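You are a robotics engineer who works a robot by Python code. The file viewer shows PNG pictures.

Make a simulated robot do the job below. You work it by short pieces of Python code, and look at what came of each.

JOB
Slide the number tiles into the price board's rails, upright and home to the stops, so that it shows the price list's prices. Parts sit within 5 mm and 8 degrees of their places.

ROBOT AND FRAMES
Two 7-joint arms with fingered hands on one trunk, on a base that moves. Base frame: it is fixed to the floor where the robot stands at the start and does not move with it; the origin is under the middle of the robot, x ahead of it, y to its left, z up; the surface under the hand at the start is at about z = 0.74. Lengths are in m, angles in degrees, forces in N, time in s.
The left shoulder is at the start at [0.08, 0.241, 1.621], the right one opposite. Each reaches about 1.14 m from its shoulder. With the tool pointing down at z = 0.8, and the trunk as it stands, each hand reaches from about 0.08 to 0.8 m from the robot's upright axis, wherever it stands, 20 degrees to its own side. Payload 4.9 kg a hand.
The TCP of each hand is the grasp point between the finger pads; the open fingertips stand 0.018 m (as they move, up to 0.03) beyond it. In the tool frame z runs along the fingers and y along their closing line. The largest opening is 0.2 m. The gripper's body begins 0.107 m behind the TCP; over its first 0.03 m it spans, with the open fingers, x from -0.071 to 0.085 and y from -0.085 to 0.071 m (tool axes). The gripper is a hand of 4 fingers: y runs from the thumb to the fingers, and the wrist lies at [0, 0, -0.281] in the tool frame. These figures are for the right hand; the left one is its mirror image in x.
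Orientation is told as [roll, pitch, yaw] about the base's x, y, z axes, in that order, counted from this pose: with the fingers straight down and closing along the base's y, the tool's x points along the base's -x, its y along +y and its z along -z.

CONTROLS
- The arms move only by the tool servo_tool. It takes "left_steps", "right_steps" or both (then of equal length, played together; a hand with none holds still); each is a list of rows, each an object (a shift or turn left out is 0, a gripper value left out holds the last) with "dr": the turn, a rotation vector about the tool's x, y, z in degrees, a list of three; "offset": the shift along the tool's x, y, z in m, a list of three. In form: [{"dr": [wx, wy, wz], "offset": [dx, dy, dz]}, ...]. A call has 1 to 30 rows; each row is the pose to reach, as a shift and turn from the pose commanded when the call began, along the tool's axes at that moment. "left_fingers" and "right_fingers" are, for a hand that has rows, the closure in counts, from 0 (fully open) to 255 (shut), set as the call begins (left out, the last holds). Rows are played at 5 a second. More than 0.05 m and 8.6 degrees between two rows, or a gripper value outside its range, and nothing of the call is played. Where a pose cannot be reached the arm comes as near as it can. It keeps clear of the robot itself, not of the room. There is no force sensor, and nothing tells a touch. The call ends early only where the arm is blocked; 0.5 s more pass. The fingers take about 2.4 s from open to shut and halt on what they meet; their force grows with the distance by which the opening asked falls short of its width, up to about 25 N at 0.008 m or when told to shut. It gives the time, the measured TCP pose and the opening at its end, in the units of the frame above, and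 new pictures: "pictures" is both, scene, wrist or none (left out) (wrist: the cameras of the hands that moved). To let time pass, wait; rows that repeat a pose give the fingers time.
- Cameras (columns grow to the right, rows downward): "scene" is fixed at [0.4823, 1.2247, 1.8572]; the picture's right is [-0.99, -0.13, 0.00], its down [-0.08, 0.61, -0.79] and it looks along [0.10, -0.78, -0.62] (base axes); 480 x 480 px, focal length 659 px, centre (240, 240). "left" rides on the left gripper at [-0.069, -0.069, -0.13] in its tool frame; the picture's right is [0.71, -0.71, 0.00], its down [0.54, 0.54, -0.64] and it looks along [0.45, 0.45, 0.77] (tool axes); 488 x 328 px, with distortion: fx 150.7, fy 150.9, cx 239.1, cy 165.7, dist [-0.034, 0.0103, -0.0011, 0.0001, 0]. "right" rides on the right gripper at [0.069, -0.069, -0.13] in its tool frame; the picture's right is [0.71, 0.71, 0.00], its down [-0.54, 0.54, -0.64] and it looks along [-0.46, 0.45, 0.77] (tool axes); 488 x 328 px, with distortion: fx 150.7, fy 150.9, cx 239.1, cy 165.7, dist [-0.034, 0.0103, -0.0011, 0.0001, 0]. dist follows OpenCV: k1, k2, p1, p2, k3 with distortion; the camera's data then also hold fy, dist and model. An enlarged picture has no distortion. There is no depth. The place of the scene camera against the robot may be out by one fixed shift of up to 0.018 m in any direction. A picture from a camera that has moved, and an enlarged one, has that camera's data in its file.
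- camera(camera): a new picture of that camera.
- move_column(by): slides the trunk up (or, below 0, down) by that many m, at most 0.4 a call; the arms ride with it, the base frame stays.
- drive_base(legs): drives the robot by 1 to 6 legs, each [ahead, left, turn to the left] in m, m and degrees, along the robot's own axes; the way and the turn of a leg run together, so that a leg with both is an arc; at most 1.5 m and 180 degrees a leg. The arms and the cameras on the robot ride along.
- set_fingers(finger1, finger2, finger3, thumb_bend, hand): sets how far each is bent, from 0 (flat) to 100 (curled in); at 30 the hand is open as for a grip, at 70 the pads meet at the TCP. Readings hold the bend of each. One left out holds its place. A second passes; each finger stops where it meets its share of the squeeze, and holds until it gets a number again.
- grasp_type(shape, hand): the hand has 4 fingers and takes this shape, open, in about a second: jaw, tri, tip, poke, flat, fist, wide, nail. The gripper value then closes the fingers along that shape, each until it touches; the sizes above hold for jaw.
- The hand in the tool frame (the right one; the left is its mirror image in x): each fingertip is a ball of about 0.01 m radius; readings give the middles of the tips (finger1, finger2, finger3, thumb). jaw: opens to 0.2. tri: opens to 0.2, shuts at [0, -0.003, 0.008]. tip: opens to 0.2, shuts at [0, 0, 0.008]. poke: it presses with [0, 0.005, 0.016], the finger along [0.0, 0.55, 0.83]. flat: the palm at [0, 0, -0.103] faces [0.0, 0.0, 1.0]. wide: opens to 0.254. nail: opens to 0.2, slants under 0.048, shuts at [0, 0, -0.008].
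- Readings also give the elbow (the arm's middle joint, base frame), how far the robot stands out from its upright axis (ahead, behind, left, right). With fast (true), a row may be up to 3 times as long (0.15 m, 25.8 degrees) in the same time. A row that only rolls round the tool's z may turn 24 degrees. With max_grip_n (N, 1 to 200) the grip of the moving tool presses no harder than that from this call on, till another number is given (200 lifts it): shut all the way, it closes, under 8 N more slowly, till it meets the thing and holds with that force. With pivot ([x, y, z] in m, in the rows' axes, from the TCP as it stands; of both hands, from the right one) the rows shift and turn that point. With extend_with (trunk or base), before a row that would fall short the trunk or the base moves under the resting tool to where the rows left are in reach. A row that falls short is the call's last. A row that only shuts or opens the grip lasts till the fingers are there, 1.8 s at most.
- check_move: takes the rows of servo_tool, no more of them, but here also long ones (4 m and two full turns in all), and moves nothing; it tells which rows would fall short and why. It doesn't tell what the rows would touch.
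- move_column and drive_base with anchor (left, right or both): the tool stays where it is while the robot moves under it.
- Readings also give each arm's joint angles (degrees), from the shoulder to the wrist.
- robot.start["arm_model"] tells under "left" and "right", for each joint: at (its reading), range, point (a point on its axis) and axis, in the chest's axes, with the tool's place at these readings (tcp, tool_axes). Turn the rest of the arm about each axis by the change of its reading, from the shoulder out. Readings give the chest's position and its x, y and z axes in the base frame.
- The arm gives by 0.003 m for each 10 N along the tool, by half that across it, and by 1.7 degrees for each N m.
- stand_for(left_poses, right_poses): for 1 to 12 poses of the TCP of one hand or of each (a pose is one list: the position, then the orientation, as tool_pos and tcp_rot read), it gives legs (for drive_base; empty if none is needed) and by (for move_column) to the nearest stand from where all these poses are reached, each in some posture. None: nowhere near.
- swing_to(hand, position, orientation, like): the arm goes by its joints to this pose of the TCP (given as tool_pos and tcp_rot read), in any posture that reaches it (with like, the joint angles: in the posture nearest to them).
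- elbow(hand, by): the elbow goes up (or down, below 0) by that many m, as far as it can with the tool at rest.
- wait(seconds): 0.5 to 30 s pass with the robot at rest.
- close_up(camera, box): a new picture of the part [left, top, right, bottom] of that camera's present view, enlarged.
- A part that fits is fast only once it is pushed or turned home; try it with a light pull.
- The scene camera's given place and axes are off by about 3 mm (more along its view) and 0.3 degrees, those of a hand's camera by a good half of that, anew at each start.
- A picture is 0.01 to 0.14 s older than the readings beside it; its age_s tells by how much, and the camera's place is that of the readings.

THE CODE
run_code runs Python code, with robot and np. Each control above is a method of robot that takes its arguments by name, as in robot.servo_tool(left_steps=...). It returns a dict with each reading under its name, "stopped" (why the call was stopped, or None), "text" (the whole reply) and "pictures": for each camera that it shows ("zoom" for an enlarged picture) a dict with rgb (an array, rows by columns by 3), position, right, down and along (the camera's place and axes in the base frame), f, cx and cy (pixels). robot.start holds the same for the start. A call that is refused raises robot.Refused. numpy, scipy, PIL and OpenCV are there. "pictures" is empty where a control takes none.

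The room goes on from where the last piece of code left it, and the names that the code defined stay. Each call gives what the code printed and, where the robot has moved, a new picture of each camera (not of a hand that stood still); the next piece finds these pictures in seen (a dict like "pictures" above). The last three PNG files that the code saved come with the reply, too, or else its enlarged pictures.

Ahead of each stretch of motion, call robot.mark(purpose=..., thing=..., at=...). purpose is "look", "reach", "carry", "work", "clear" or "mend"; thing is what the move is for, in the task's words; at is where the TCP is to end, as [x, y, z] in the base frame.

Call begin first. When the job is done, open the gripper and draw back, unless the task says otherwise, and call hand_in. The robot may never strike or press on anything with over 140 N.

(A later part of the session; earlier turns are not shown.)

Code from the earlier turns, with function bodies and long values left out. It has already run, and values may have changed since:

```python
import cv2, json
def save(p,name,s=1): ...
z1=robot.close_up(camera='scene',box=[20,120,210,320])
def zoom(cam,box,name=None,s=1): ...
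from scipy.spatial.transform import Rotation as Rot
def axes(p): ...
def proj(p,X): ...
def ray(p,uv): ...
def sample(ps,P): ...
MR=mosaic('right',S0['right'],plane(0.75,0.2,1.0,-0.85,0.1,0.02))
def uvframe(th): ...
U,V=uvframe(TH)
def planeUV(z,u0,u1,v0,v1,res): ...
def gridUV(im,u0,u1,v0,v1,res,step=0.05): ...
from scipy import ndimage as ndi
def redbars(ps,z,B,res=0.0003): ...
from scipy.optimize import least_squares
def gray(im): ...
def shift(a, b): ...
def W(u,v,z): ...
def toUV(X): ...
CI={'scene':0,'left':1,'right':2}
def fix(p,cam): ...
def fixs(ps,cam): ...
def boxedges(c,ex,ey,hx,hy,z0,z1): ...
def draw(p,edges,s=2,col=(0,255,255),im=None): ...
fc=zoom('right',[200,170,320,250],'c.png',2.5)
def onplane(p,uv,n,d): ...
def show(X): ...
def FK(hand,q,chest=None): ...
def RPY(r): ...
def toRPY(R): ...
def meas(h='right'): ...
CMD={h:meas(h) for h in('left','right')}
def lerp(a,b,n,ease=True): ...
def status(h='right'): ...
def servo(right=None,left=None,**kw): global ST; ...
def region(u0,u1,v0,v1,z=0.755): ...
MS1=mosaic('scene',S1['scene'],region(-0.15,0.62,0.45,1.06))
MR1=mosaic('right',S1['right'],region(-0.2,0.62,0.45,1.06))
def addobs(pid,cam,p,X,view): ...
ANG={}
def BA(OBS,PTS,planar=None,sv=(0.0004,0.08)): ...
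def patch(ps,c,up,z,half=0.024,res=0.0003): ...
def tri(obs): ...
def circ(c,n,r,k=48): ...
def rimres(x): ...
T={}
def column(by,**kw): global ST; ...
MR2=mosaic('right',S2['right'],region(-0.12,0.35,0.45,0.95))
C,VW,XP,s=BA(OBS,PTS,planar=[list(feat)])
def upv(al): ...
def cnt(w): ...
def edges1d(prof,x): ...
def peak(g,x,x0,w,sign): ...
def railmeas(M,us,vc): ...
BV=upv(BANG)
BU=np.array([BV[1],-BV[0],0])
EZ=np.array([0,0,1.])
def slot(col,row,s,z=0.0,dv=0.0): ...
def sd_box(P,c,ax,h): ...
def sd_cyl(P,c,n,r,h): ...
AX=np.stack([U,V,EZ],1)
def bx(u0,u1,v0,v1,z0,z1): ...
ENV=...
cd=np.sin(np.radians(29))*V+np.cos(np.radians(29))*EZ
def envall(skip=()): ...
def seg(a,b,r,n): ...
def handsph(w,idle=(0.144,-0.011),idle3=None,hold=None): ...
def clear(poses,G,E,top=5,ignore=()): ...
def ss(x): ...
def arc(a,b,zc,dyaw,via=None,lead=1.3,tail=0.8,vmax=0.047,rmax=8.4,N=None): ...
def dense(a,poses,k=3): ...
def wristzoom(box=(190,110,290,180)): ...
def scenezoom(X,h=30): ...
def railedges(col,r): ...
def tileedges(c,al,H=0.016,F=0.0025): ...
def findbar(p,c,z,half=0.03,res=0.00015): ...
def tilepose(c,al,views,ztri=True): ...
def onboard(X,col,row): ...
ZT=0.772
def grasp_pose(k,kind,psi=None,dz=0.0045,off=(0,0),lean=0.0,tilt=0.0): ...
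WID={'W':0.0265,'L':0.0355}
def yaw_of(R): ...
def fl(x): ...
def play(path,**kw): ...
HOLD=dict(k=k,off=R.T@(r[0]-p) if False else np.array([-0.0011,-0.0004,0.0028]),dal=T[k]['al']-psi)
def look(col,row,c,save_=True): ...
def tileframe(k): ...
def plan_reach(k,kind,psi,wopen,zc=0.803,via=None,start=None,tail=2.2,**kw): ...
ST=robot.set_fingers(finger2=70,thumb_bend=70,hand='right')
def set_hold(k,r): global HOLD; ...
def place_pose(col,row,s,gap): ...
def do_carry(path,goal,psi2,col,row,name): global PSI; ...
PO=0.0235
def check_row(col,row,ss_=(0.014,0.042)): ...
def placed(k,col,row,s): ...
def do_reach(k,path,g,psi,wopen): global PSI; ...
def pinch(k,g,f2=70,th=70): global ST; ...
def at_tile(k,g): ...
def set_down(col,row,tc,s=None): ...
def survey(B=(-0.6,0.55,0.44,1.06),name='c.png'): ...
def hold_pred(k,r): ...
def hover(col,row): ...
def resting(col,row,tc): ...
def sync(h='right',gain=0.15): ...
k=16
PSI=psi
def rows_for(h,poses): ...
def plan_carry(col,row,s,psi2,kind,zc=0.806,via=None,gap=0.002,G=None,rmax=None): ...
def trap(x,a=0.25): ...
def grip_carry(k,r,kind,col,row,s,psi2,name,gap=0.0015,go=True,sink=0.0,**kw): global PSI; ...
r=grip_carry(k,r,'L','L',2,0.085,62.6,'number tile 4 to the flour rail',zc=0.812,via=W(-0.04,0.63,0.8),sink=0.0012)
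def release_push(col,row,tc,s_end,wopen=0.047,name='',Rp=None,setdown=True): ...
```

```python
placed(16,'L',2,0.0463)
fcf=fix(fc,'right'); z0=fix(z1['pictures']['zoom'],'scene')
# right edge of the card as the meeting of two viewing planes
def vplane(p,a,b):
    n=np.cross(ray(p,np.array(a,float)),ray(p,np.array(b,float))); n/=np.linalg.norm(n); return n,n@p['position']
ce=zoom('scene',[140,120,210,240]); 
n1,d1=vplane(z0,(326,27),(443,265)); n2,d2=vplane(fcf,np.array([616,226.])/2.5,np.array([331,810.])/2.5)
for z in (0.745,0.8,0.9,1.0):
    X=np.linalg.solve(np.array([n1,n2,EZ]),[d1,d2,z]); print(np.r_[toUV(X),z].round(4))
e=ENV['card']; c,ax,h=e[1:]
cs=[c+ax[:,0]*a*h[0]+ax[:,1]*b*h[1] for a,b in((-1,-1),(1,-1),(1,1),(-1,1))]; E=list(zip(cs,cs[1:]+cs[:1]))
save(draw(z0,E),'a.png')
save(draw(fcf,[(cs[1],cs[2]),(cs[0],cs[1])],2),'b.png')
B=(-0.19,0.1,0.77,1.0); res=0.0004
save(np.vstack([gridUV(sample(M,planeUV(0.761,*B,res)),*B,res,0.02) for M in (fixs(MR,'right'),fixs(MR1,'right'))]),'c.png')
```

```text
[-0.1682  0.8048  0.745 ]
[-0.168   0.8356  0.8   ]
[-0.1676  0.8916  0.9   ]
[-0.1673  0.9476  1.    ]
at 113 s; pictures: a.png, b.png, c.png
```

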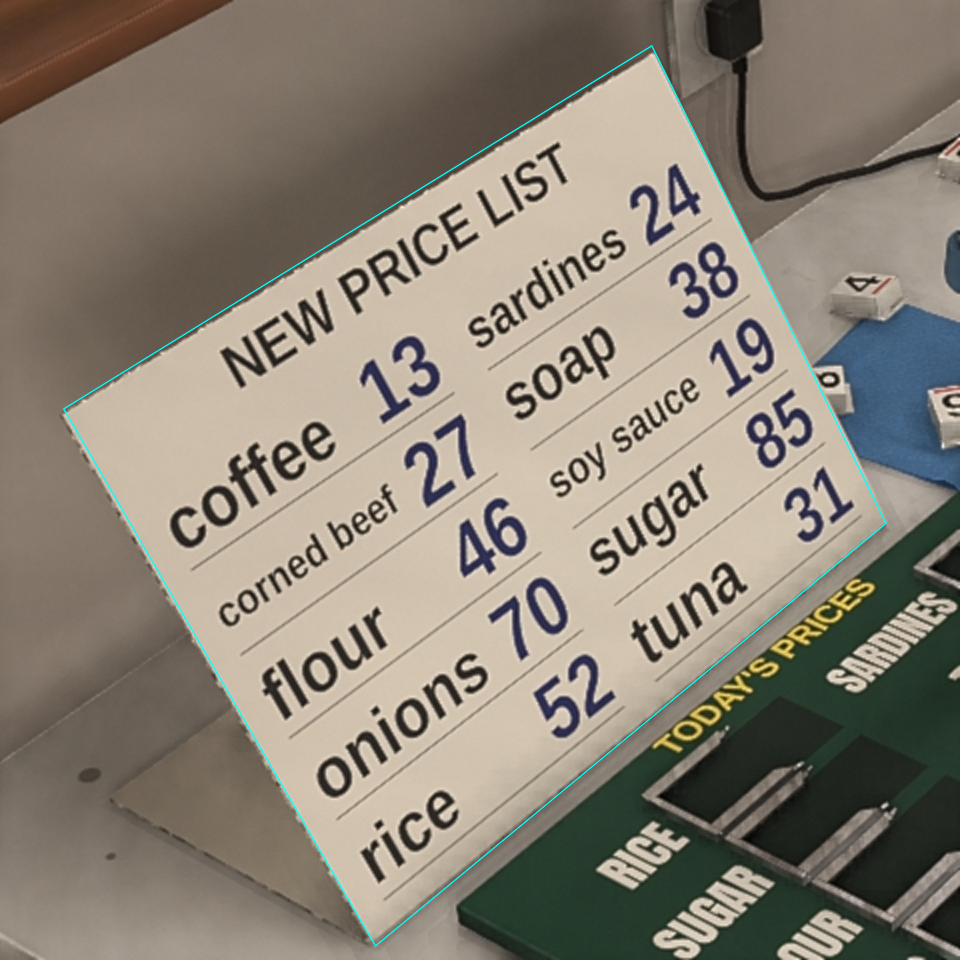

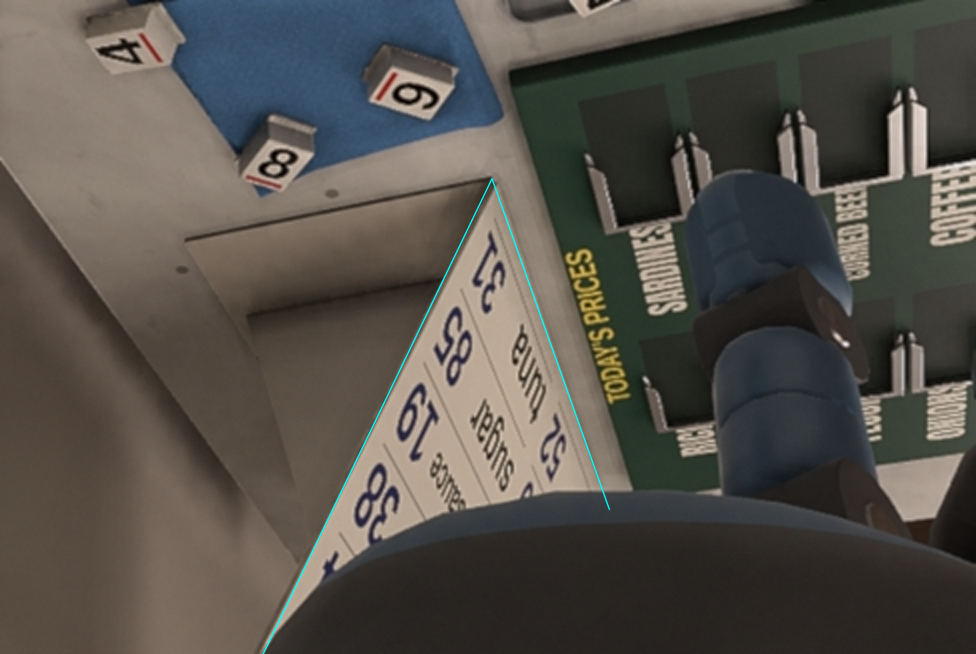

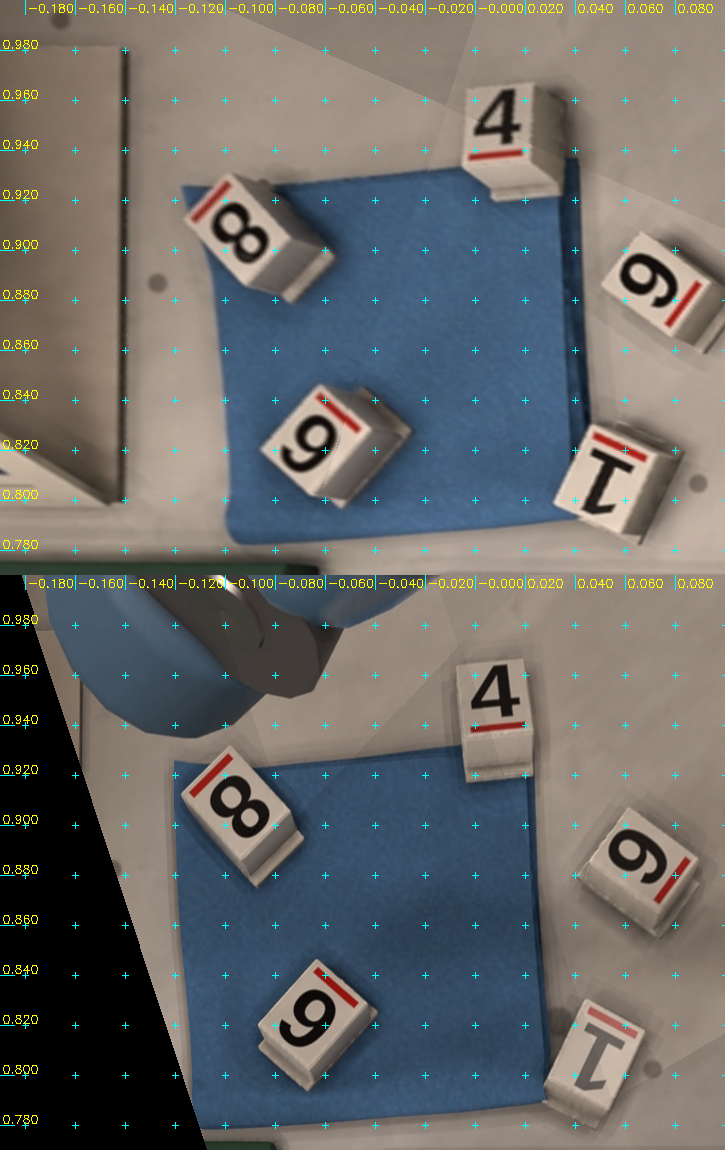

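```python
def fixv(ps,cam,view):
    out=[]
    for p in ps:
        k=C[CI[cam]]+VW.get(view,np.zeros(6)); R=axes(p); q=dict(p); q['position']=p['position']+R@k[:3]
        q['right'],q['down'],q['along']=(R@Rot.from_rotvec(k[3:]).as_matrix()).T; out.append(q)
    return out
VIEWS={'s':fixv(MS1,'scene','scene0'),'r0':fixv(MR,'right','right0'),'r1':fixv(MR1,'right','right1'),'r2':fixv(MR2,'right','right2')}
gx,gy=np.meshgrid(np.arange(-0.012,0.01201,0.0004),np.arange(0.0165,-0.01651,-0.0004))
def bestpic(ps,c):
    def m(p):
        if (c-p['position'])@p['along']<0.01: return -1e9
        uv=proj(p,c); H,W_=p['rgb'].shape[:2]; return min(uv[0],W_-uv[0],uv[1],H-uv[1])
    return sorted(ps,key=m)[-4:]
def face(ps,c,R):
    P=c+gx[...,None]*R[:,0]+gy[...,None]*R[:,1]; out=np.zeros(gx.shape); best=np.full(gx.shape,-1e9)
    for p in ps:
        uv=proj(p,P); H,W_=p['rgb'].shape[:2]; m=np.minimum(np.minimum(uv[...,0],W_-uv[...,0]),np.minimum(uv[...,1],H-uv[...,1])); sel=(m>1)&(m>best)
        if sel.any():
            out[sel]=ndi.map_coordinates(p['rgb'][...,1].astype(float),[uv[...,1][sel]-0.5,uv[...,0][sel]-0.5],order=1); best[sel]=m[sel]
    out=ndi.gaussian_filter(out,1.3); return (out-out.mean())/out.std()
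def flatR(al): up=upv(al); return np.stack([np.array([up[1],-up[0],0]),up,EZ],1)
def origin(i): return XP[f't{i}']+0.014*upv(AL0[i])
AL0={i:float(np.mean([ANG[i][0][1]+((a[1]-ANG[i][0][1]+90)%180-90) for a in ANG[i]])) for i in ANG}
TEMP={d:face(bestpic(VIEWS['s'],origin(i)),origin(i),flatR(AL0[i])) for d,i in((8,13),(4,16),(1,11),(7,10),(3,22))}
def fit6(k,views,c0=None):
    c0=T[k]['c'] if c0 is None else c0; R0_=tileframe(k); vs=[bestpic(v,c0) for v in views]; tp=TEMP[T[k]['d']]; n=len(vs)
    def f(x):
        R=Rot.from_rotvec(x[3:6]*0.05).as_matrix()@R0_; r=[]
        for j,v in enumerate(vs): r.append((face(v,c0+x[:3]*1e-3+np.r_[x[6+2*j:8+2*j],0]*1e-3,R)-tp).ravel())
        return np.r_[np.concatenate(r)/8,x[6:]/0.5]
    s=least_squares(f,np.zeros(6+2*n)+1e-3,diff_step=None,x_scale=1,jac=lambda x:np.stack([(f(x+0.05*e)-f(x-0.05*e))/0.1 for e in np.eye(len(x))],1),max_nfev=30)
    x=s.x; R=Rot.from_rotvec(x[3:6]*0.05).as_matrix()@R0_; c=c0+x[:3]*1e-3
    print(k,'c',np.r_[toUV(c),c[2]].round(4),'al',round(np.degrees(np.arctan2(R[1,1],R[0,1])),1),'roll(x up)',round(np.degrees(np.arcsin(R[2,0])),1),'pitch(top up)',round(np.degrees(np.arcsin(R[2,1])),1),'ncc',[round(float((face(v,c+np.r_[x[6+2*j:8+2*j],0]*1e-3,R)*tp).mean()),3) for j,v in enumerate(vs)],x[6:].round(1))
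    return c,R
F6={}
F6[0]=fit6(0,[VIEWS['r0'],VIEWS['r1']])
F6[4]=fit6(4,[VIEWS['s'],VIEWS['r0'],VIEWS['r1']],T[4]['c']-EZ*0.003)
F6[6]=fit6(6,[VIEWS['s'],VIEWS['r0'],VIEWS['r1']])
F6[11]=fit6(11,[VIEWS['s'],VIEWS['r0'],VIEWS['r1']])
```

```text
0 c [-0.0961  0.9087  0.7613] al -164.4 roll(x up) -3.8 pitch(top up) -0.7 ncc [0.987, 0.996] [ 0. -0. -0.  0.]
4 c [0.0076 0.9511 0.7599] al -21.4 roll(x up) 0.2 pitch(top up) -10.9 ncc [0.992, 0.977, 0.987] [-0.   0.  -0.   0.1  0.  -0.1]
6 c [0.0494 0.8092 0.7589] al 126.2 roll(x up) 6.5 pitch(top up) -7.6 ncc [0.608, 0.963, 0.95] [ 0.7 -0.4 -0.3 -0.4 -0.4  0.9]
11 c [0.1282 0.9068 0.756 ] al -20.3 roll(x up) 0.0 pitch(top up) -0.1 ncc [1.0, 0.993, 0.995] [-0.  0.  0.  0.  0. -0.]
at 113 s; pictures: none, as the robot has not moved
```

```python
for k in (0,4,6):
    c,R=F6[k]; T[k].update(c=c,R=R,al=float(np.degrees(np.arctan2(R[1,1],R[0,1]))))
ENV['card']=('b',W(-0.3765,0.8035,0.742)+cd*0.152,np.stack([U,cd,np.cross(U,cd)],1),np.array([0.209,0.152,0.002]))
ENV['cloth']=('b',W(-0.046,0.861,0.7425),np.stack([upv(-27+3-90),upv(-27+3),EZ],1),np.array([0.073,0.075,0.0025]))
_hs=handsph
def handsph(*a,**kw):
    G=_hs(*a,**kw); G['body']=np.vstack([G['body'],[[sx*0.028,sy*0.028,-0.128,0.024] for sx in(-1,1) for sy in(-1,1)]]); return G
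k=0; E=envall([0]); Ec={'card':E['card'],'cardfoot':E['cardfoot']}
for dy in (0,4,8):
  for lean in (-4,0,4,6):
    g=grasp_pose(k,'L',T[k]['al']+90+dy,lean=lean,dz=0.005)
    print(dy,lean,[(n,d) for n,d,_ in clear([g],handsph(0.045),E,6) if 'tip/cloth' not in n][:4],[(n,d) for n,d,_ in clear([g],handsph(0.035,(0.13,-0.002)),E,5) if n[:2] in('f1','f3')][:2])
```

```text
0 -4 [('f1/card', -7.6), ('body/card', 4.2), ('f2tip/table', 8.3), ('thtip/table', 8.3)] [('f1/card', -14.0), ('f1/cardfoot', 4.7)]
0 0 [('f1/card', -5.3), ('f2tip/table', 8.3), ('thtip/table', 8.3), ('body/card', 11.2)] [('f1/card', -14.2)]
0 4 [('f1/card', -4.2), ('f2tip/table', 8.3), ('thtip/table', 8.3), ('th/cloth', 13.8)] [('f1/card', -13.5)]
0 6 [('f1/card', -4.0), ('f2tip/table', 8.3), ('thtip/table', 8.3), ('f3/table', 11.7)] [('f1/card', -12.1), ('f3/table', 4.2)]
4 -4 [('f1/card', -1.6), ('body/card', 3.4), ('f2tip/table', 8.3), ('thtip/table', 8.3)] [('f1/card', -14.2), ('f1/cardfoot', 4.7)]
4 0 [('f1/card', -0.4), ('f2tip/table', 8.3), ('thtip/table', 8.3), ('body/card', 11.3)] [('f1/card', -11.3)]
4 4 [('f1/card', 0.3), ('f2tip/table', 8.3), ('thtip/table', 8.3), ('th/cloth', 13.8)] [('f1/card', -8.3)]
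4 6 [('f1/card', 0.7), ('f2tip/table', 8.3), ('thtip/table', 8.3), ('f3/table', 11.7)] [('f1/card', -7.3), ('f3/table', 4.2)]
8 -4 [('body/card', 3.1), ('f1/card', 3.1), ('f2tip/table', 8.3), ('thtip/table', 8.3)] [('f1/card', -9.8), ('f1/cardfoot', 4.7)]
8 0 [('f1/card', 4.4), ('f2tip/table', 8.3), ('thtip/table', 8.3), ('body/card', 10.5)] [('f1/card', -6.4)]
8 4 [('f1/card', 5.6), ('f2tip/table', 8.3), ('thtip/table', 8.3), ('th/cloth', 13.8)] [('f1/card', -3.7)]
8 6 [('f1/card', 6.3), ('f2tip/table', 8.3), ('thtip/table', 8.3), ('f3/table', 11.7)] [('f1/card', -2.7), ('f3/table', 4.2)]
at 113 s; pictures: none, as the robot has not moved
```

```python
def bend(r): return float(round(30+(0.11-r)/0.0025,1))
def hand_tuck(w,f1=None,f3=None,hold=None):
    G=handsph(w,hold=hold)
    for nm,sg,y in(('f1',1,f1),('f3',-1,f3)):
        if y is None: continue
        k2=(sg*(y+0.012),0,-0.014); k1=(sg*(0.058+0.35*y),0,-0.046)
        G[nm]=np.array([[sg*y,0,0.008,0.01]]+seg((sg*(y+0.006),0,-0.004),k2,0.0115,2)+seg(k2,k1,0.012,4)+seg(k1,(sg*0.056,0,-0.11),0.013,5))
    return G
def spline(a,b,mids,zc,dyaw,turn=(0,1),lead=0.0,tail=2.0,vmax=0.047,rmax=8.5,zf=None):
    """like arc, through the floor points mids; the turn runs over the given share of the way"""
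    from scipy.interpolate import CubicSpline
    pts=np.array([a[0][:2]]+[m[:2] for m in mids]+[b[0][:2]]); d=np.r_[0,np.cumsum(np.linalg.norm(np.diff(pts,axis=0),axis=1))]
    cs=CubicSpline(d/d[-1],pts,bc_type='natural')
    Rz=Rot.from_euler('z',dyaw,degrees=True).as_matrix(); rest=Rot.from_matrix(b[1]@(Rz@a[1]).T).as_rotvec()
    for n in range(5,61):
        out=[]
        for i in range(1,n+1):
            x=(i-lead)/(n-lead-tail); s=float(trap(x)); q=float(trap((x-turn[0])/(turn[1]-turn[0]))); p=np.r_[cs(s),0]
            up=float(np.sin(min(i/3.2,1)*np.pi/2)); dn=float(np.sin(min((n-i)/3.5,1)*np.pi/2)**2)
            p[2]=zc-(zc-a[0][2])*(1-up)-(zc-b[0][2])*(1-dn)
            out.append((p,Rot.from_rotvec(rest*s).as_matrix()@Rot.from_euler('z',dyaw*q,degrees=True).as_matrix()@a[1]))
        L=[a]+out
        if max(np.linalg.norm(x[0]-y[0]) for x,y in zip(L,L[1:]))<=vmax and max(np.degrees(Rot.from_matrix(x[1]@y[1].T).magnitude()) for x,y in zip(L,L[1:]))<=rmax: break
    return out
k=0; psi=T[k]['al']+90; g=grasp_pose(k,'L',psi,lean=2,dz=0.0048)
path=spline(CMD['right'],g,[W(-0.13,0.70,0),W(-0.065,0.83,0)],0.803,psi-PSI,turn=(0,0.92),tail=2.5)
print(len(path),clear(dense(CMD['right'],path),hand_tuck(0.047,f1=0.032),envall(),10))
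print(clear(dense(CMD['right'],path),hand_tuck(0.047,f1=0.032),Ec,6))
print(robot.check_move(right_steps=rows_for('right',path))['text'])
```

```text
23 [('f3/card', -5.9, 30), ('thtip/cloth', 3.1, 68), ('f2tip/cloth', 3.2, 68), ('f1/cloth', 4.2, 68), ('thtip/T0', 5.7, 67), ('f2tip/T0', 5.7, 67), ('thtip/F0', 5.7, 68), ('f2tip/F0', 5.7, 68), ('f2tip/table', 8.1, 68), ('thtip/table', 8.1, 68)]
[('f3/card', -5.9, 30), ('f1/card', 9.2, 61), ('body/card', 12.0, 59), ('f2/card', 30.0, 45), ('f1/cardfoot', 37.9, 68), ('f2tip/cardfoot', 38.3, 68)]
every row is in reach
right fingertips at the last pose, as now bent (base frame): [[0.814, -0.187, 0.784], [0.866, -0.323, 0.759], [0.892, -0.466, 0.773], [0.84, -0.331, 0.759]]
at 113 s; pictures: scene
```

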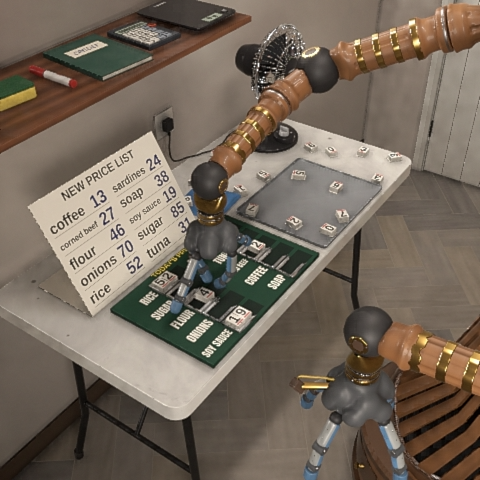

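```python
for mids,turn in (([W(-0.13,0.66,0),W(-0.05,0.80,0)],(0,0.75)),([W(-0.14,0.66,0),W(-0.055,0.81,0)],(0,0.7)),([W(-0.15,0.66,0),W(-0.06,0.80,0)],(0,0.8))):
    path=spline(CMD['right'],g,mids,0.803,psi-PSI,turn=turn,tail=2.5)
    print(len(path),clear(dense(CMD['right'],path),hand_tuck(0.047,f1=0.032),Ec,4),clear(dense(CMD['right'],path)[:-8],hand_tuck(0.047,f1=0.032),envall(),3))
```

```text
28 [('f1/card', 9.1, 76), ('body/card', 11.9, 74), ('f3/card', 29.7, 33), ('f1/cardfoot', 37.9, 83)] [('f1/card', 9.2, 75), ('body/card', 11.9, 74), ('f1/T9', 13.1, 26)]
30 [('f1/card', 9.1, 82), ('body/card', 11.8, 80), ('f3/card', 29.6, 35), ('f1/cardfoot', 37.9, 89)] [('f1/card', 9.2, 81), ('body/card', 11.8, 80), ('f1/T9', 13.2, 29)]
26 [('f1/card', 9.1, 70), ('body/card', 11.9, 68), ('f3/card', 17.2, 32), ('f1/cardfoot', 37.9, 77)] [('f1/card', 9.2, 69), ('body/card', 11.9, 68), ('f1/T9', 13.1, 25)]
at 113 s; pictures: none, as the robot has not moved
```

```python
robot.mark(purpose='reach',thing='number tile 8',at=fl(g[0]))
ST=robot.set_fingers(finger1=bend(0.032),finger2=bend(0.0335),thumb_bend=bend(0.0335),hand='right'); status(); print(ST['right_fingertips'],ST['right_bend'])
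def drawsph(p,pose,G,s=2):
    im=cv2.resize(p['rgb'],None,fx=s,fy=s,interpolation=cv2.INTER_CUBIC)
    for S in G.values():
        for q in S:
            X=pose[0]+pose[1]@q[:3]; uv=proj(p,X)*s; r=p['f']*s*q[3]/np.dot(X-p['position'],p['along'])
            cv2.circle(im,tuple(int(v) for v in uv),int(r),(0,255,255),1,cv2.LINE_AA)
    return im
b=scenezoom(CMD['right'][0]+EZ*0.09,60); save(drawsph(b,meas(),hand_tuck(0.047,f1=0.032)),'a.png')
```

```text
t=114.2 right uvz [-0.3629  0.6117  0.7983] rot [-0.2, 0.3, 62.8] err mm [-0.4 -0.7 -2.2] deg [-0.36 -0.04 -0.07] w 0.1197 q [12.6, 67.9, -98.5, 71.6, 70.8, -75.7, -89.6] chest z 1.3715 stopped None
[[0.1316, 0.0003, -0.0026], [-0.0005, 0.0208, 0.0079], [-0.1459, 0.0, -0.0124], [0.0001, -0.0262, 0.0077]] [14.0, 66.0, 0.0, 63.0]
at 114 s; pictures: scene, right, a.png
```

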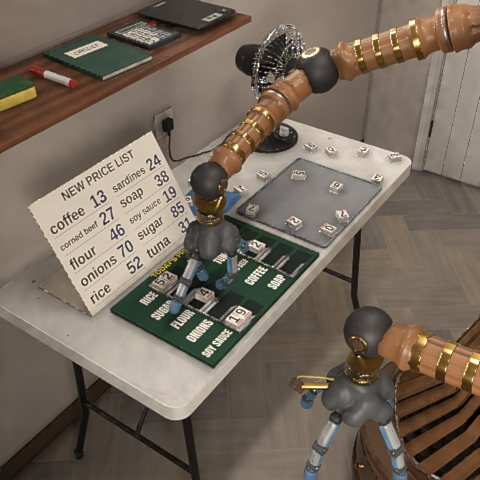

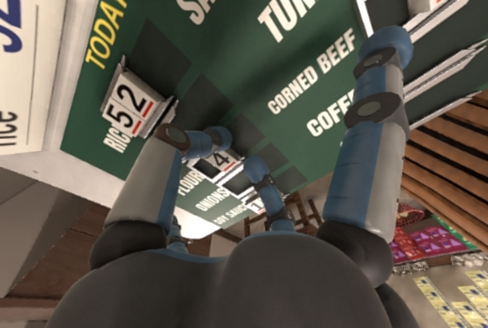

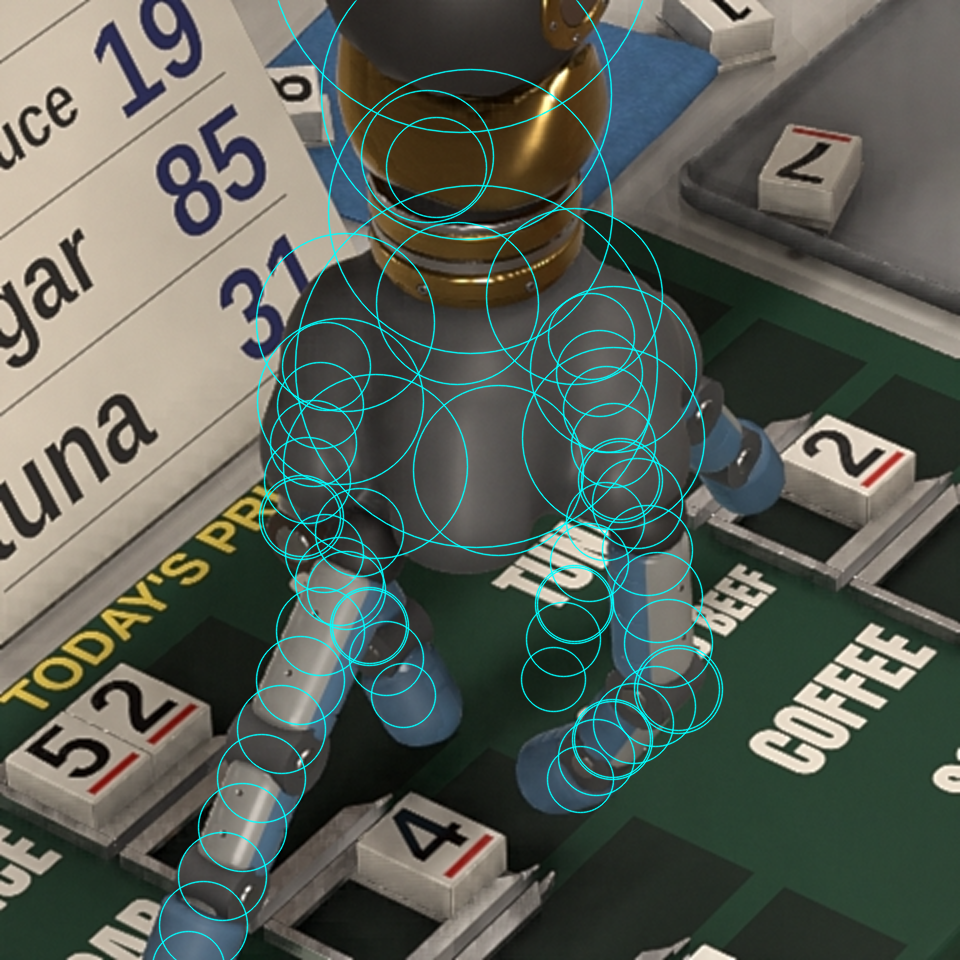

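```python
def handsph(*a,**kw):
    G=_hs(*a,**kw); G['body']=np.vstack([G['body'],[[sx*0.029,sy*0.029,-0.122,0.026] for sx in(-1,1) for sy in(-1,1)]]); return G
path=spline(CMD['right'],g,[W(-0.13,0.66,0),W(-0.05,0.80,0)],0.805,psi-PSI,turn=(0,0.75),tail=2.5)
D=dense(CMD['right'],path)
for n in range(17,26):
    print(n,show(path[n-1][0]),[clear(D[:3*n],hand_tuck(0.047,f1=f),envall(),1)[0] for f in (None,0.11,0.07,0.032)])
print(clear(D,hand_tuck(0.047,f1=0.032),Ec,3))
```

```text
17 [-0.055  0.761  0.805] [('f2tip/T9', 17.9, 31), ('f2tip/T9', 17.9, 31), ('f2tip/T9', 17.9, 31), ('f1/T9', 15.1, 26)]
18 [-0.051  0.784  0.805] [('f2tip/T9', 17.9, 31), ('f2tip/T9', 17.9, 31), ('f2tip/T9', 17.9, 31), ('f1/T9', 15.1, 26)]
19 [-0.05   0.807  0.805] [('f2tip/T9', 17.9, 31), ('f2tip/T9', 17.9, 31), ('f2tip/T9', 17.9, 31), ('f1/T9', 15.1, 26)]
20 [-0.055  0.829  0.805] [('f2tip/T9', 17.9, 31), ('f2tip/T9', 17.9, 31), ('f2tip/T9', 17.9, 31), ('f1/T9', 15.1, 26)]
21 [-0.063  0.851  0.805] [('f2tip/T9', 17.9, 31), ('f2tip/T9', 17.9, 31), ('f2tip/T9', 17.9, 31), ('f1/T9', 15.1, 26)]
22 [-0.074  0.872  0.805] [('f2tip/T9', 17.9, 31), ('f2tip/T9', 17.9, 31), ('f2tip/T9', 17.9, 31), ('f1/T9', 15.1, 26)]
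23 [-0.084  0.89   0.805] [('f2tip/T9', 17.9, 31), ('f1/card', 6.0, 68), ('f1/card', 12.9, 68), ('f1/T9', 15.1, 26)]
24 [-0.092  0.902  0.805] [('body/card', 11.9, 71), ('f1/card', -4.5, 71), ('f1/card', 3.9, 71), ('body/card', 11.9, 71)]
25 [-0.095  0.908  0.803] [('body/card', 8.5, 74), ('f1/card', -10.7, 74), ('f1/card', 0.3, 74), ('body/card', 8.5, 74)]
[('body/card', 8.5, 74), ('f1/card', 9.1, 76), ('f3/card', 30.7, 33)]
at 114 s; pictures: none, as the robot has not moved
```

```python
pre=(W(-0.068,0.862,0.803),g[1])
path=spline(CMD['right'],pre,[W(-0.13,0.66,0),W(-0.055,0.79,0)],0.805,psi-PSI,turn=(0,0.9),tail=0.3)
print(len(path),[clear(dense(CMD['right'],path),hand_tuck(0.047,f1=f),envall(),1)[0] for f in (None,0.11,0.07,0.032)])
assert min(clear(dense(CMD['right'],path),hand_tuck(0.047,f1=f),envall(),1)[0][1] for f in (None,0.11,0.07,0.032))>12
play(path); PSI=psi; sync()
print(ST['right_fingertips'],ST['right_bend'])
b=scenezoom(CMD['right'][0]+EZ*0.09,60); save(drawsph(b,meas(),hand_tuck(0.047,f1=0.032)),'a.png')
uv=proj(fix(robot.camera(camera='right')['pictures']['right'],'right'),T[0]['c']); print(uv)
a=wristzoom((int(uv[0]-45),int(uv[1]-30),int(uv[0]+45),int(uv[1]+30))); save(draw(a,tileedges(T[0]['c'],T[0]['al'])),'b.png')
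tilepose(T[0]['c'],T[0]['al'],[a],False)
```

```text
22 [('f2tip/T9', 16.4, 29), ('f2tip/T9', 16.4, 29), ('f2tip/T9', 16.4, 29), ('f1/T9', 15.0, 23)]
t=119.1 right uvz [-0.068   0.8636  0.8043] rot [0.1, 1.9, -74.4] err mm [ 1.4 -0.7  1.3] deg [-0.07 -0.12 -0.05] w 0.0459 q [40.0, 61.0, -82.6, 62.5, 62.8, -82.4, 6.5] chest z 1.3704 stopped None
[[0.0488, -0.0002, 0.017], [-0.0001, 0.0353, 0.008], [-0.1459, 0.0, -0.0124], [0.0, -0.0349, 0.0073]] [52.0, 60.0, 0.0, 59.0]
[258.9744671  167.53514586]
at 119 s; pictures: scene, right, a.png, b.png
```

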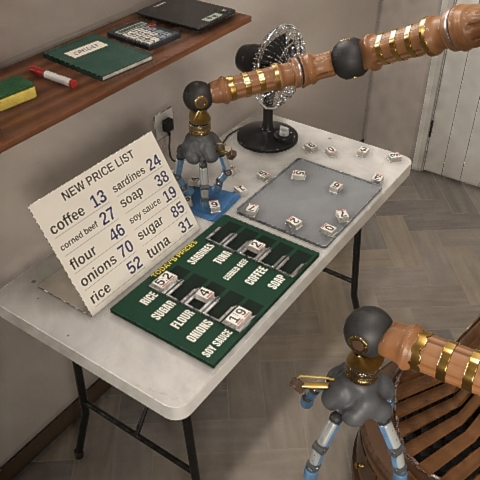

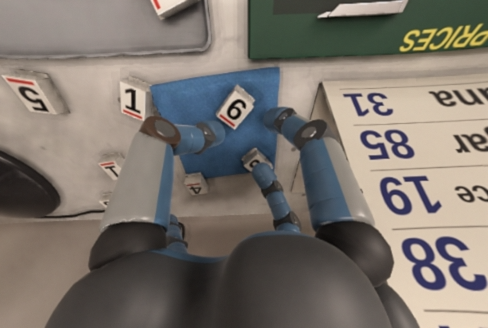

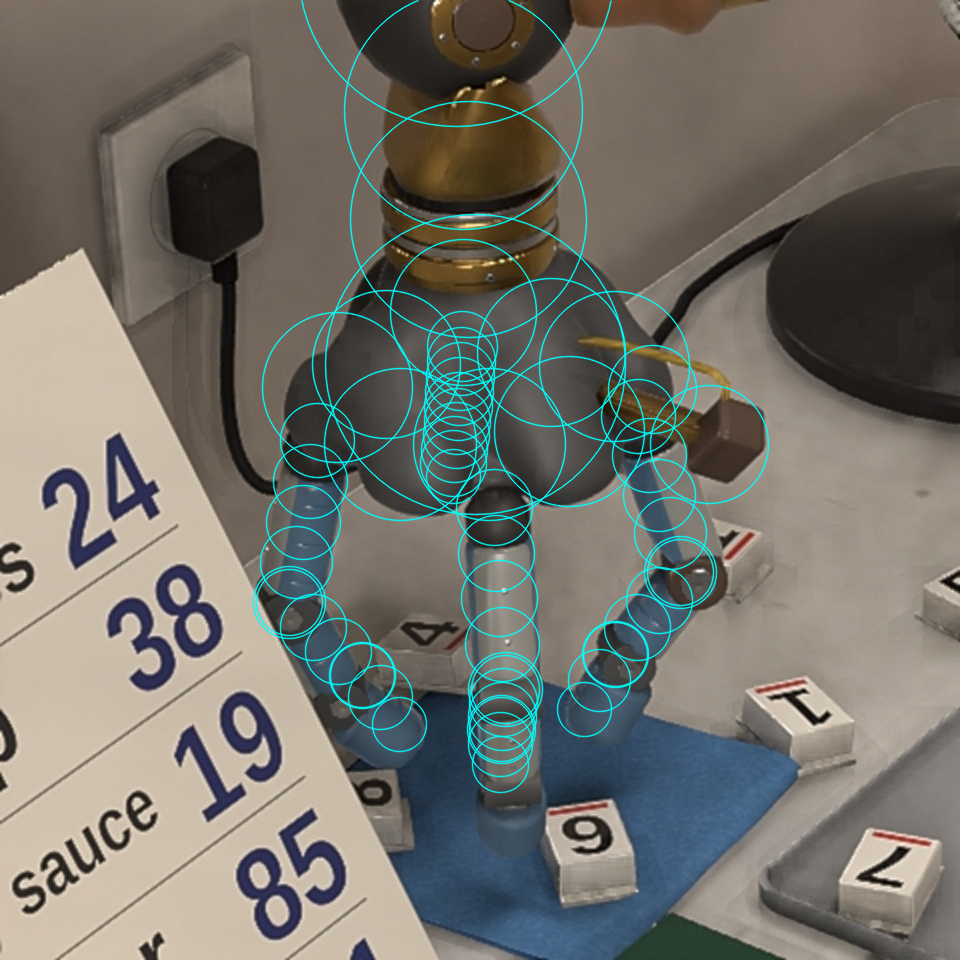

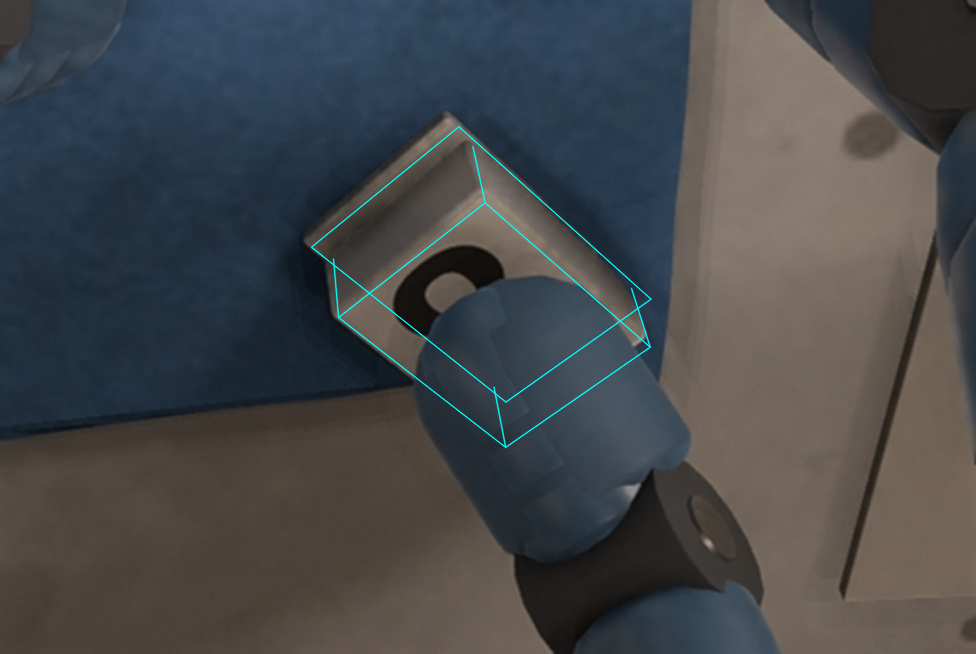

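```python
hov=(np.r_[g[0][:2]+(U*0.0015)[:2],0.794],g[1])
servo(right=lerp(CMD['right'],hov,5)); sync()
print(ST['right_fingertips'],ST['right_bend'])
a=wristzoom((170,90,350,210)); save(draw(a,tileedges(T[0]['c'],T[0]['al'])),'a.png')
b=scenezoom(CMD['right'][0]+EZ*0.09,60); save(b,'b.png',2)
r=tilepose(T[0]['c'],T[0]['al'],[wristzoom()],False); p,R=meas()
if r: print((R.T@(r[0]-p)*1000).round(1),((r[0]-CMD['right'][0])@AX*1000).round(1))
```

```text
t=120.6 right uvz [-0.0939  0.9076  0.7933] rot [0.0, 2.1, -74.5] err mm [-1.4  0.1 -0.7] deg [ 0.1   0.03 -0.14] w 0.0379 q [28.8, 63.5, -78.0, 42.9, 65.3, -78.3, -2.0] chest z 1.3704 stopped None
[[0.0386, -0.0004, 0.0123], [-0.0001, 0.0353, 0.008], [-0.1459, 0.0, -0.0124], [0.0, -0.0349, 0.0073]] [57.0, 60.0, 0.0, 59.0]
  tile [([-0.4, 1.0, 0.0], np.float64(1.6), np.float64(22.5))] 
[-0.7  3.3 32. ] [ -2.2   1.  -32.6]
at 121 s; pictures: scene, right, a.png, b.png
```

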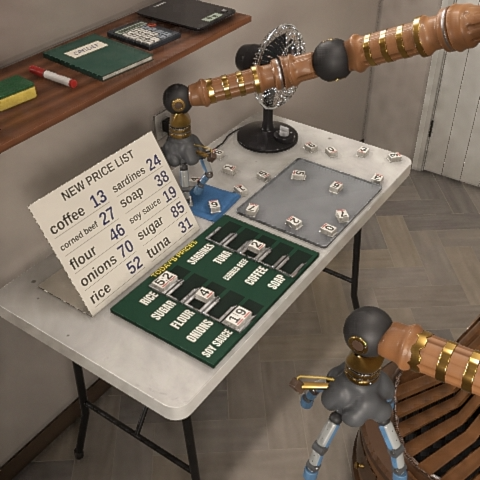

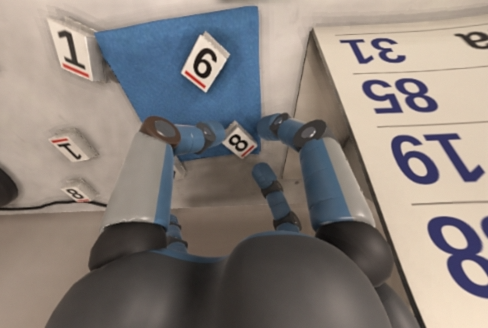

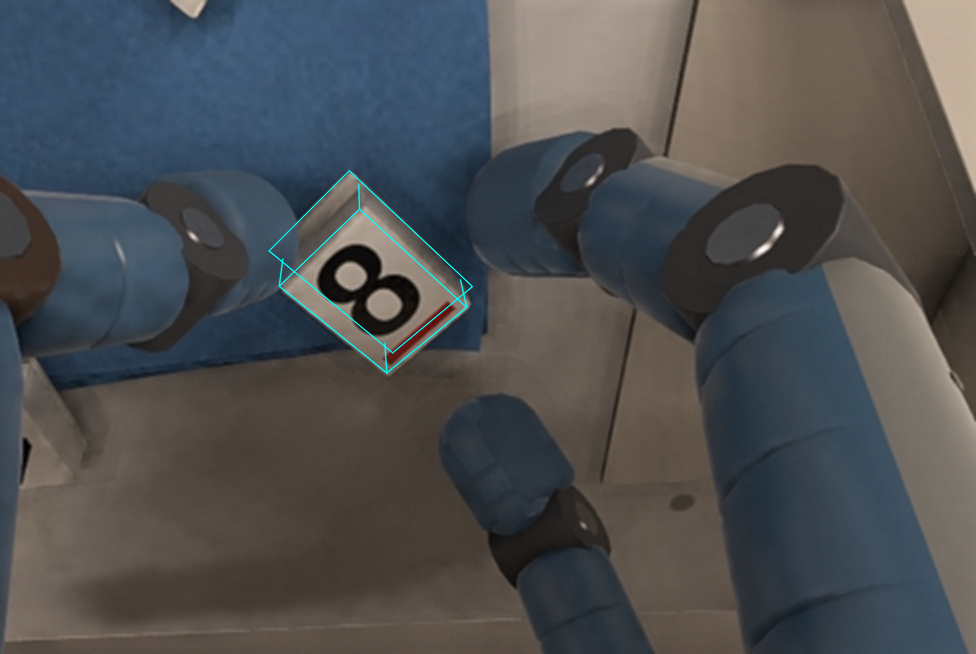

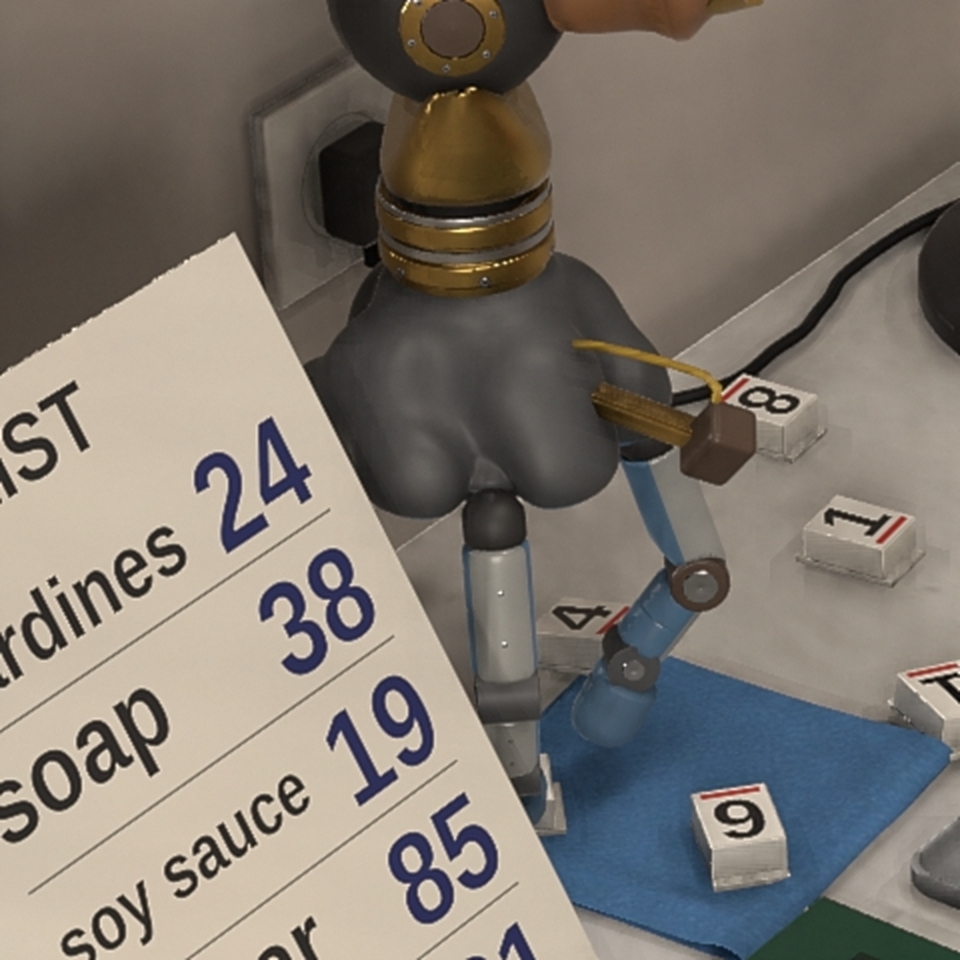

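```python
g=(np.r_[CMD['right'][0][:2]+(U*-0.0017+V*0.0012)[:2],0.7662],g[1])
servo(right=lerp(CMD['right'],g,5)); sync(); print(ST['right_fingertips'],ST['right_bend'])
ST=robot.set_fingers(finger2=70,thumb_bend=70,hand='right'); status(); print(ST['right_fingertips'],ST['right_bend'])
a=wristzoom(); save(a,'a.png',2); p,R=meas()
r=tilepose(T[0]['c'],T[0]['al'],[a],False); print((R.T@(r[0]-p)*1000).round(1))
```

```text
t=122.1 right uvz [-0.0978  0.9086  0.7657] rot [0.1, 1.9, -74.4] err mm [-0.3  2.1 -0.5] deg [-0.07 -0.12 -0.05] w 0.0333 q [25.8, 62.3, -77.0, 36.8, 65.1, -75.3, -4.7] chest z 1.3704 stopped None
[[0.0329, 0.0003, 0.0088], [-0.0001, 0.0353, 0.008], [-0.1459, 0.0, -0.0124], [0.0, -0.0349, 0.0073]] [61.0, 60.0, 0.0, 59.0]
t=123.5 right uvz [-0.0978  0.9086  0.7659] rot [0.1, 1.9, -74.4] err mm [-0.3  1.8 -0.2] deg [-0.07 -0.12 -0.05] w 0.026 q [25.8, 62.3, -77.1, 36.9, 65.1, -75.3, -4.7] chest z 1.3704 stopped None
[[0.0322, 0.0002, 0.0076], [0.0001, 0.0296, 0.0091], [-0.1459, 0.0, -0.0124], [0.0004, -0.0254, 0.0087]] [61.0, 61.0, 0.0, 65.0]
  tile [([-0.8, 1.7, 0.0], np.float64(-4.9), np.float64(22.5))] 
[-2.   0.7  4.5]
at 124 s; pictures: scene, right, a.png
```

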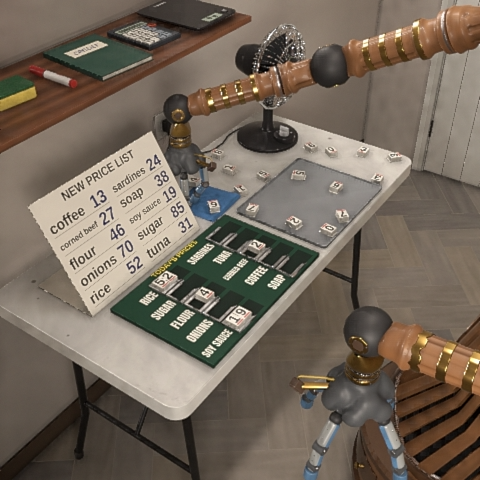

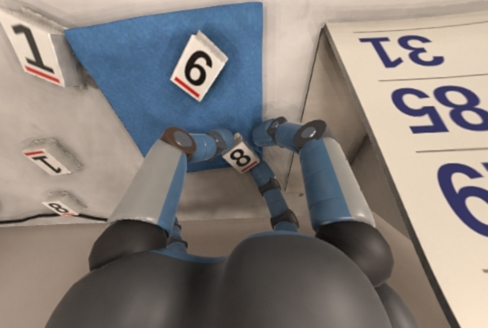

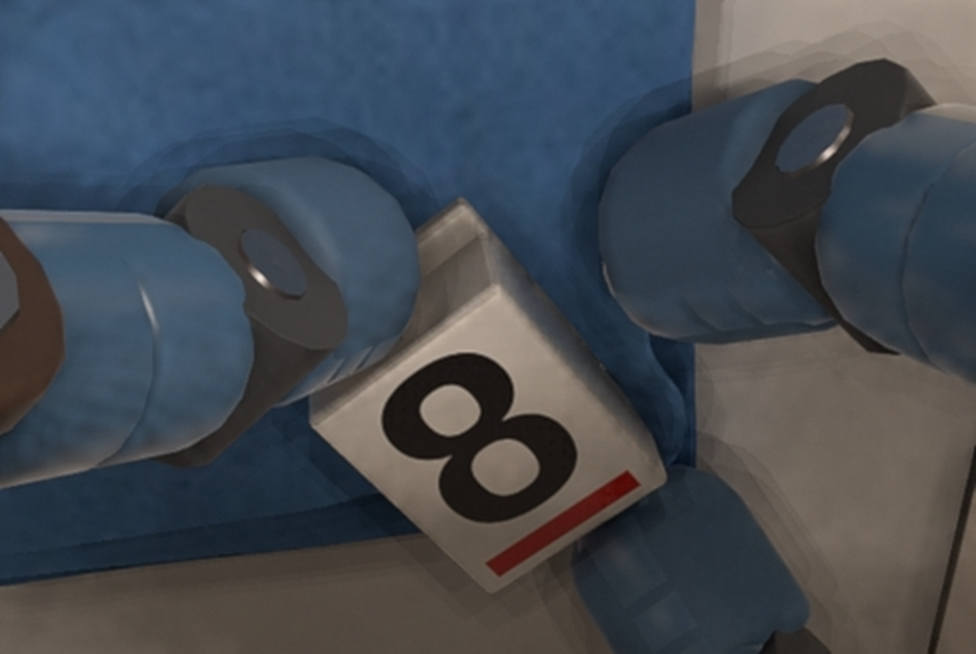

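```python
a=wristzoom((222,138,282,180)); 
im=np.clip((a['rgb'].astype(float)/255)**0.7*290,0,255).astype(np.uint8); save(im,'a.png',2.5)
b=scenezoom(T[0]['c'],16); save(b,'b.png',2)
T[0]['al']-=5; T[0].pop('R',None)
c,R6=fit6(0,[[wristzoom()]],r[0])
```

```text
0 c [-0.1006  0.9131  0.7612] al -169.2 roll(x up) -6.1 pitch(top up) 4.6 ncc [0.925] [ 0. -0.]
at 129 s; pictures: a.png, b.png
```

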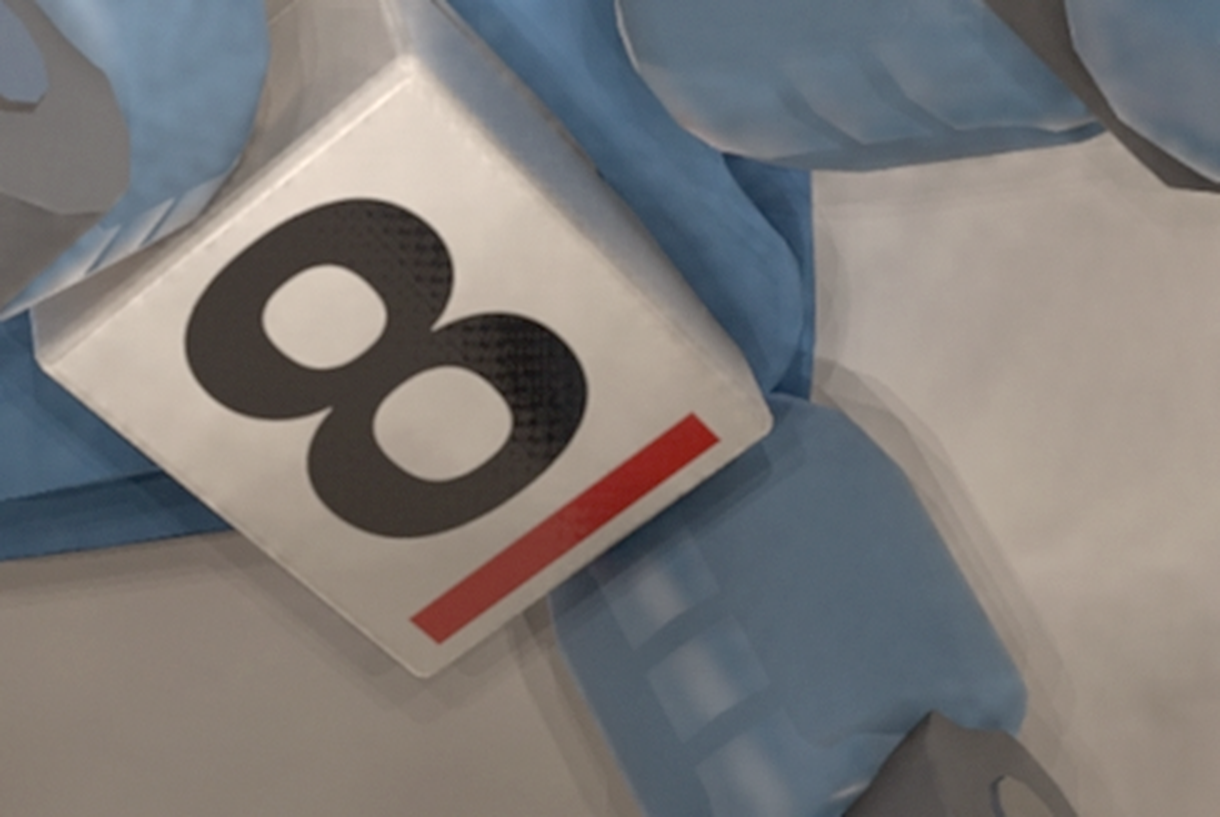

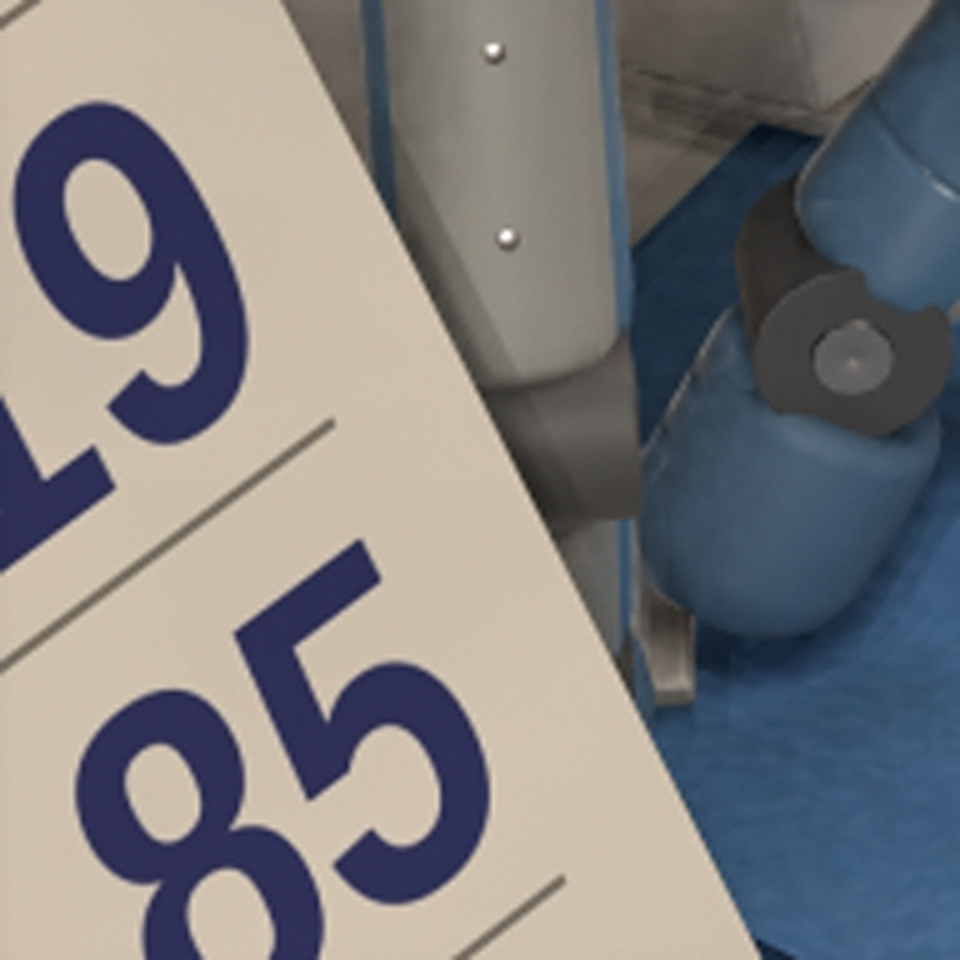

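```python
robot.mark(purpose='carry',thing='number tile 8 to the sugar rail',at=fl(slot('L',1,0.085,ZT+0.005)))
c0=CMD['right']; up1=(c0[0]+EZ*0.022+U*0.002,c0[1])
servo(right=lerp(c0,up1,4)); print(ST['right_fingertips'],ST['right_bend'])
a=wristzoom((200,115,300,185)); im=np.clip((a['rgb'].astype(float)/255)**0.7*290,0,255).astype(np.uint8); save(im,'a.png',2.5)
b=scenezoom(T[0]['c']+U*0.03,30); save(b,'b.png',2)
```

```text
t=130.5 right uvz [-0.0915  0.9106  0.7889] rot [0.2, 1.9, -74.4] err mm [-0.5 -2.9  0.8] deg [-0.04 -0.22 -0.05] w 0.0235 q [28.5, 63.7, -79.2, 41.6, 66.4, -77.0, -2.6] chest z 1.3728 stopped None
[[0.0322, 0.0002, 0.0076], [-0.0001, 0.0279, 0.0137], [-0.1459, 0.0, -0.0124], [-0.0001, -0.0223, 0.0095]] [61.0, 61.0, 0.0, 67.0]
at 132 s; pictures: scene, right, a.png, b.png
```

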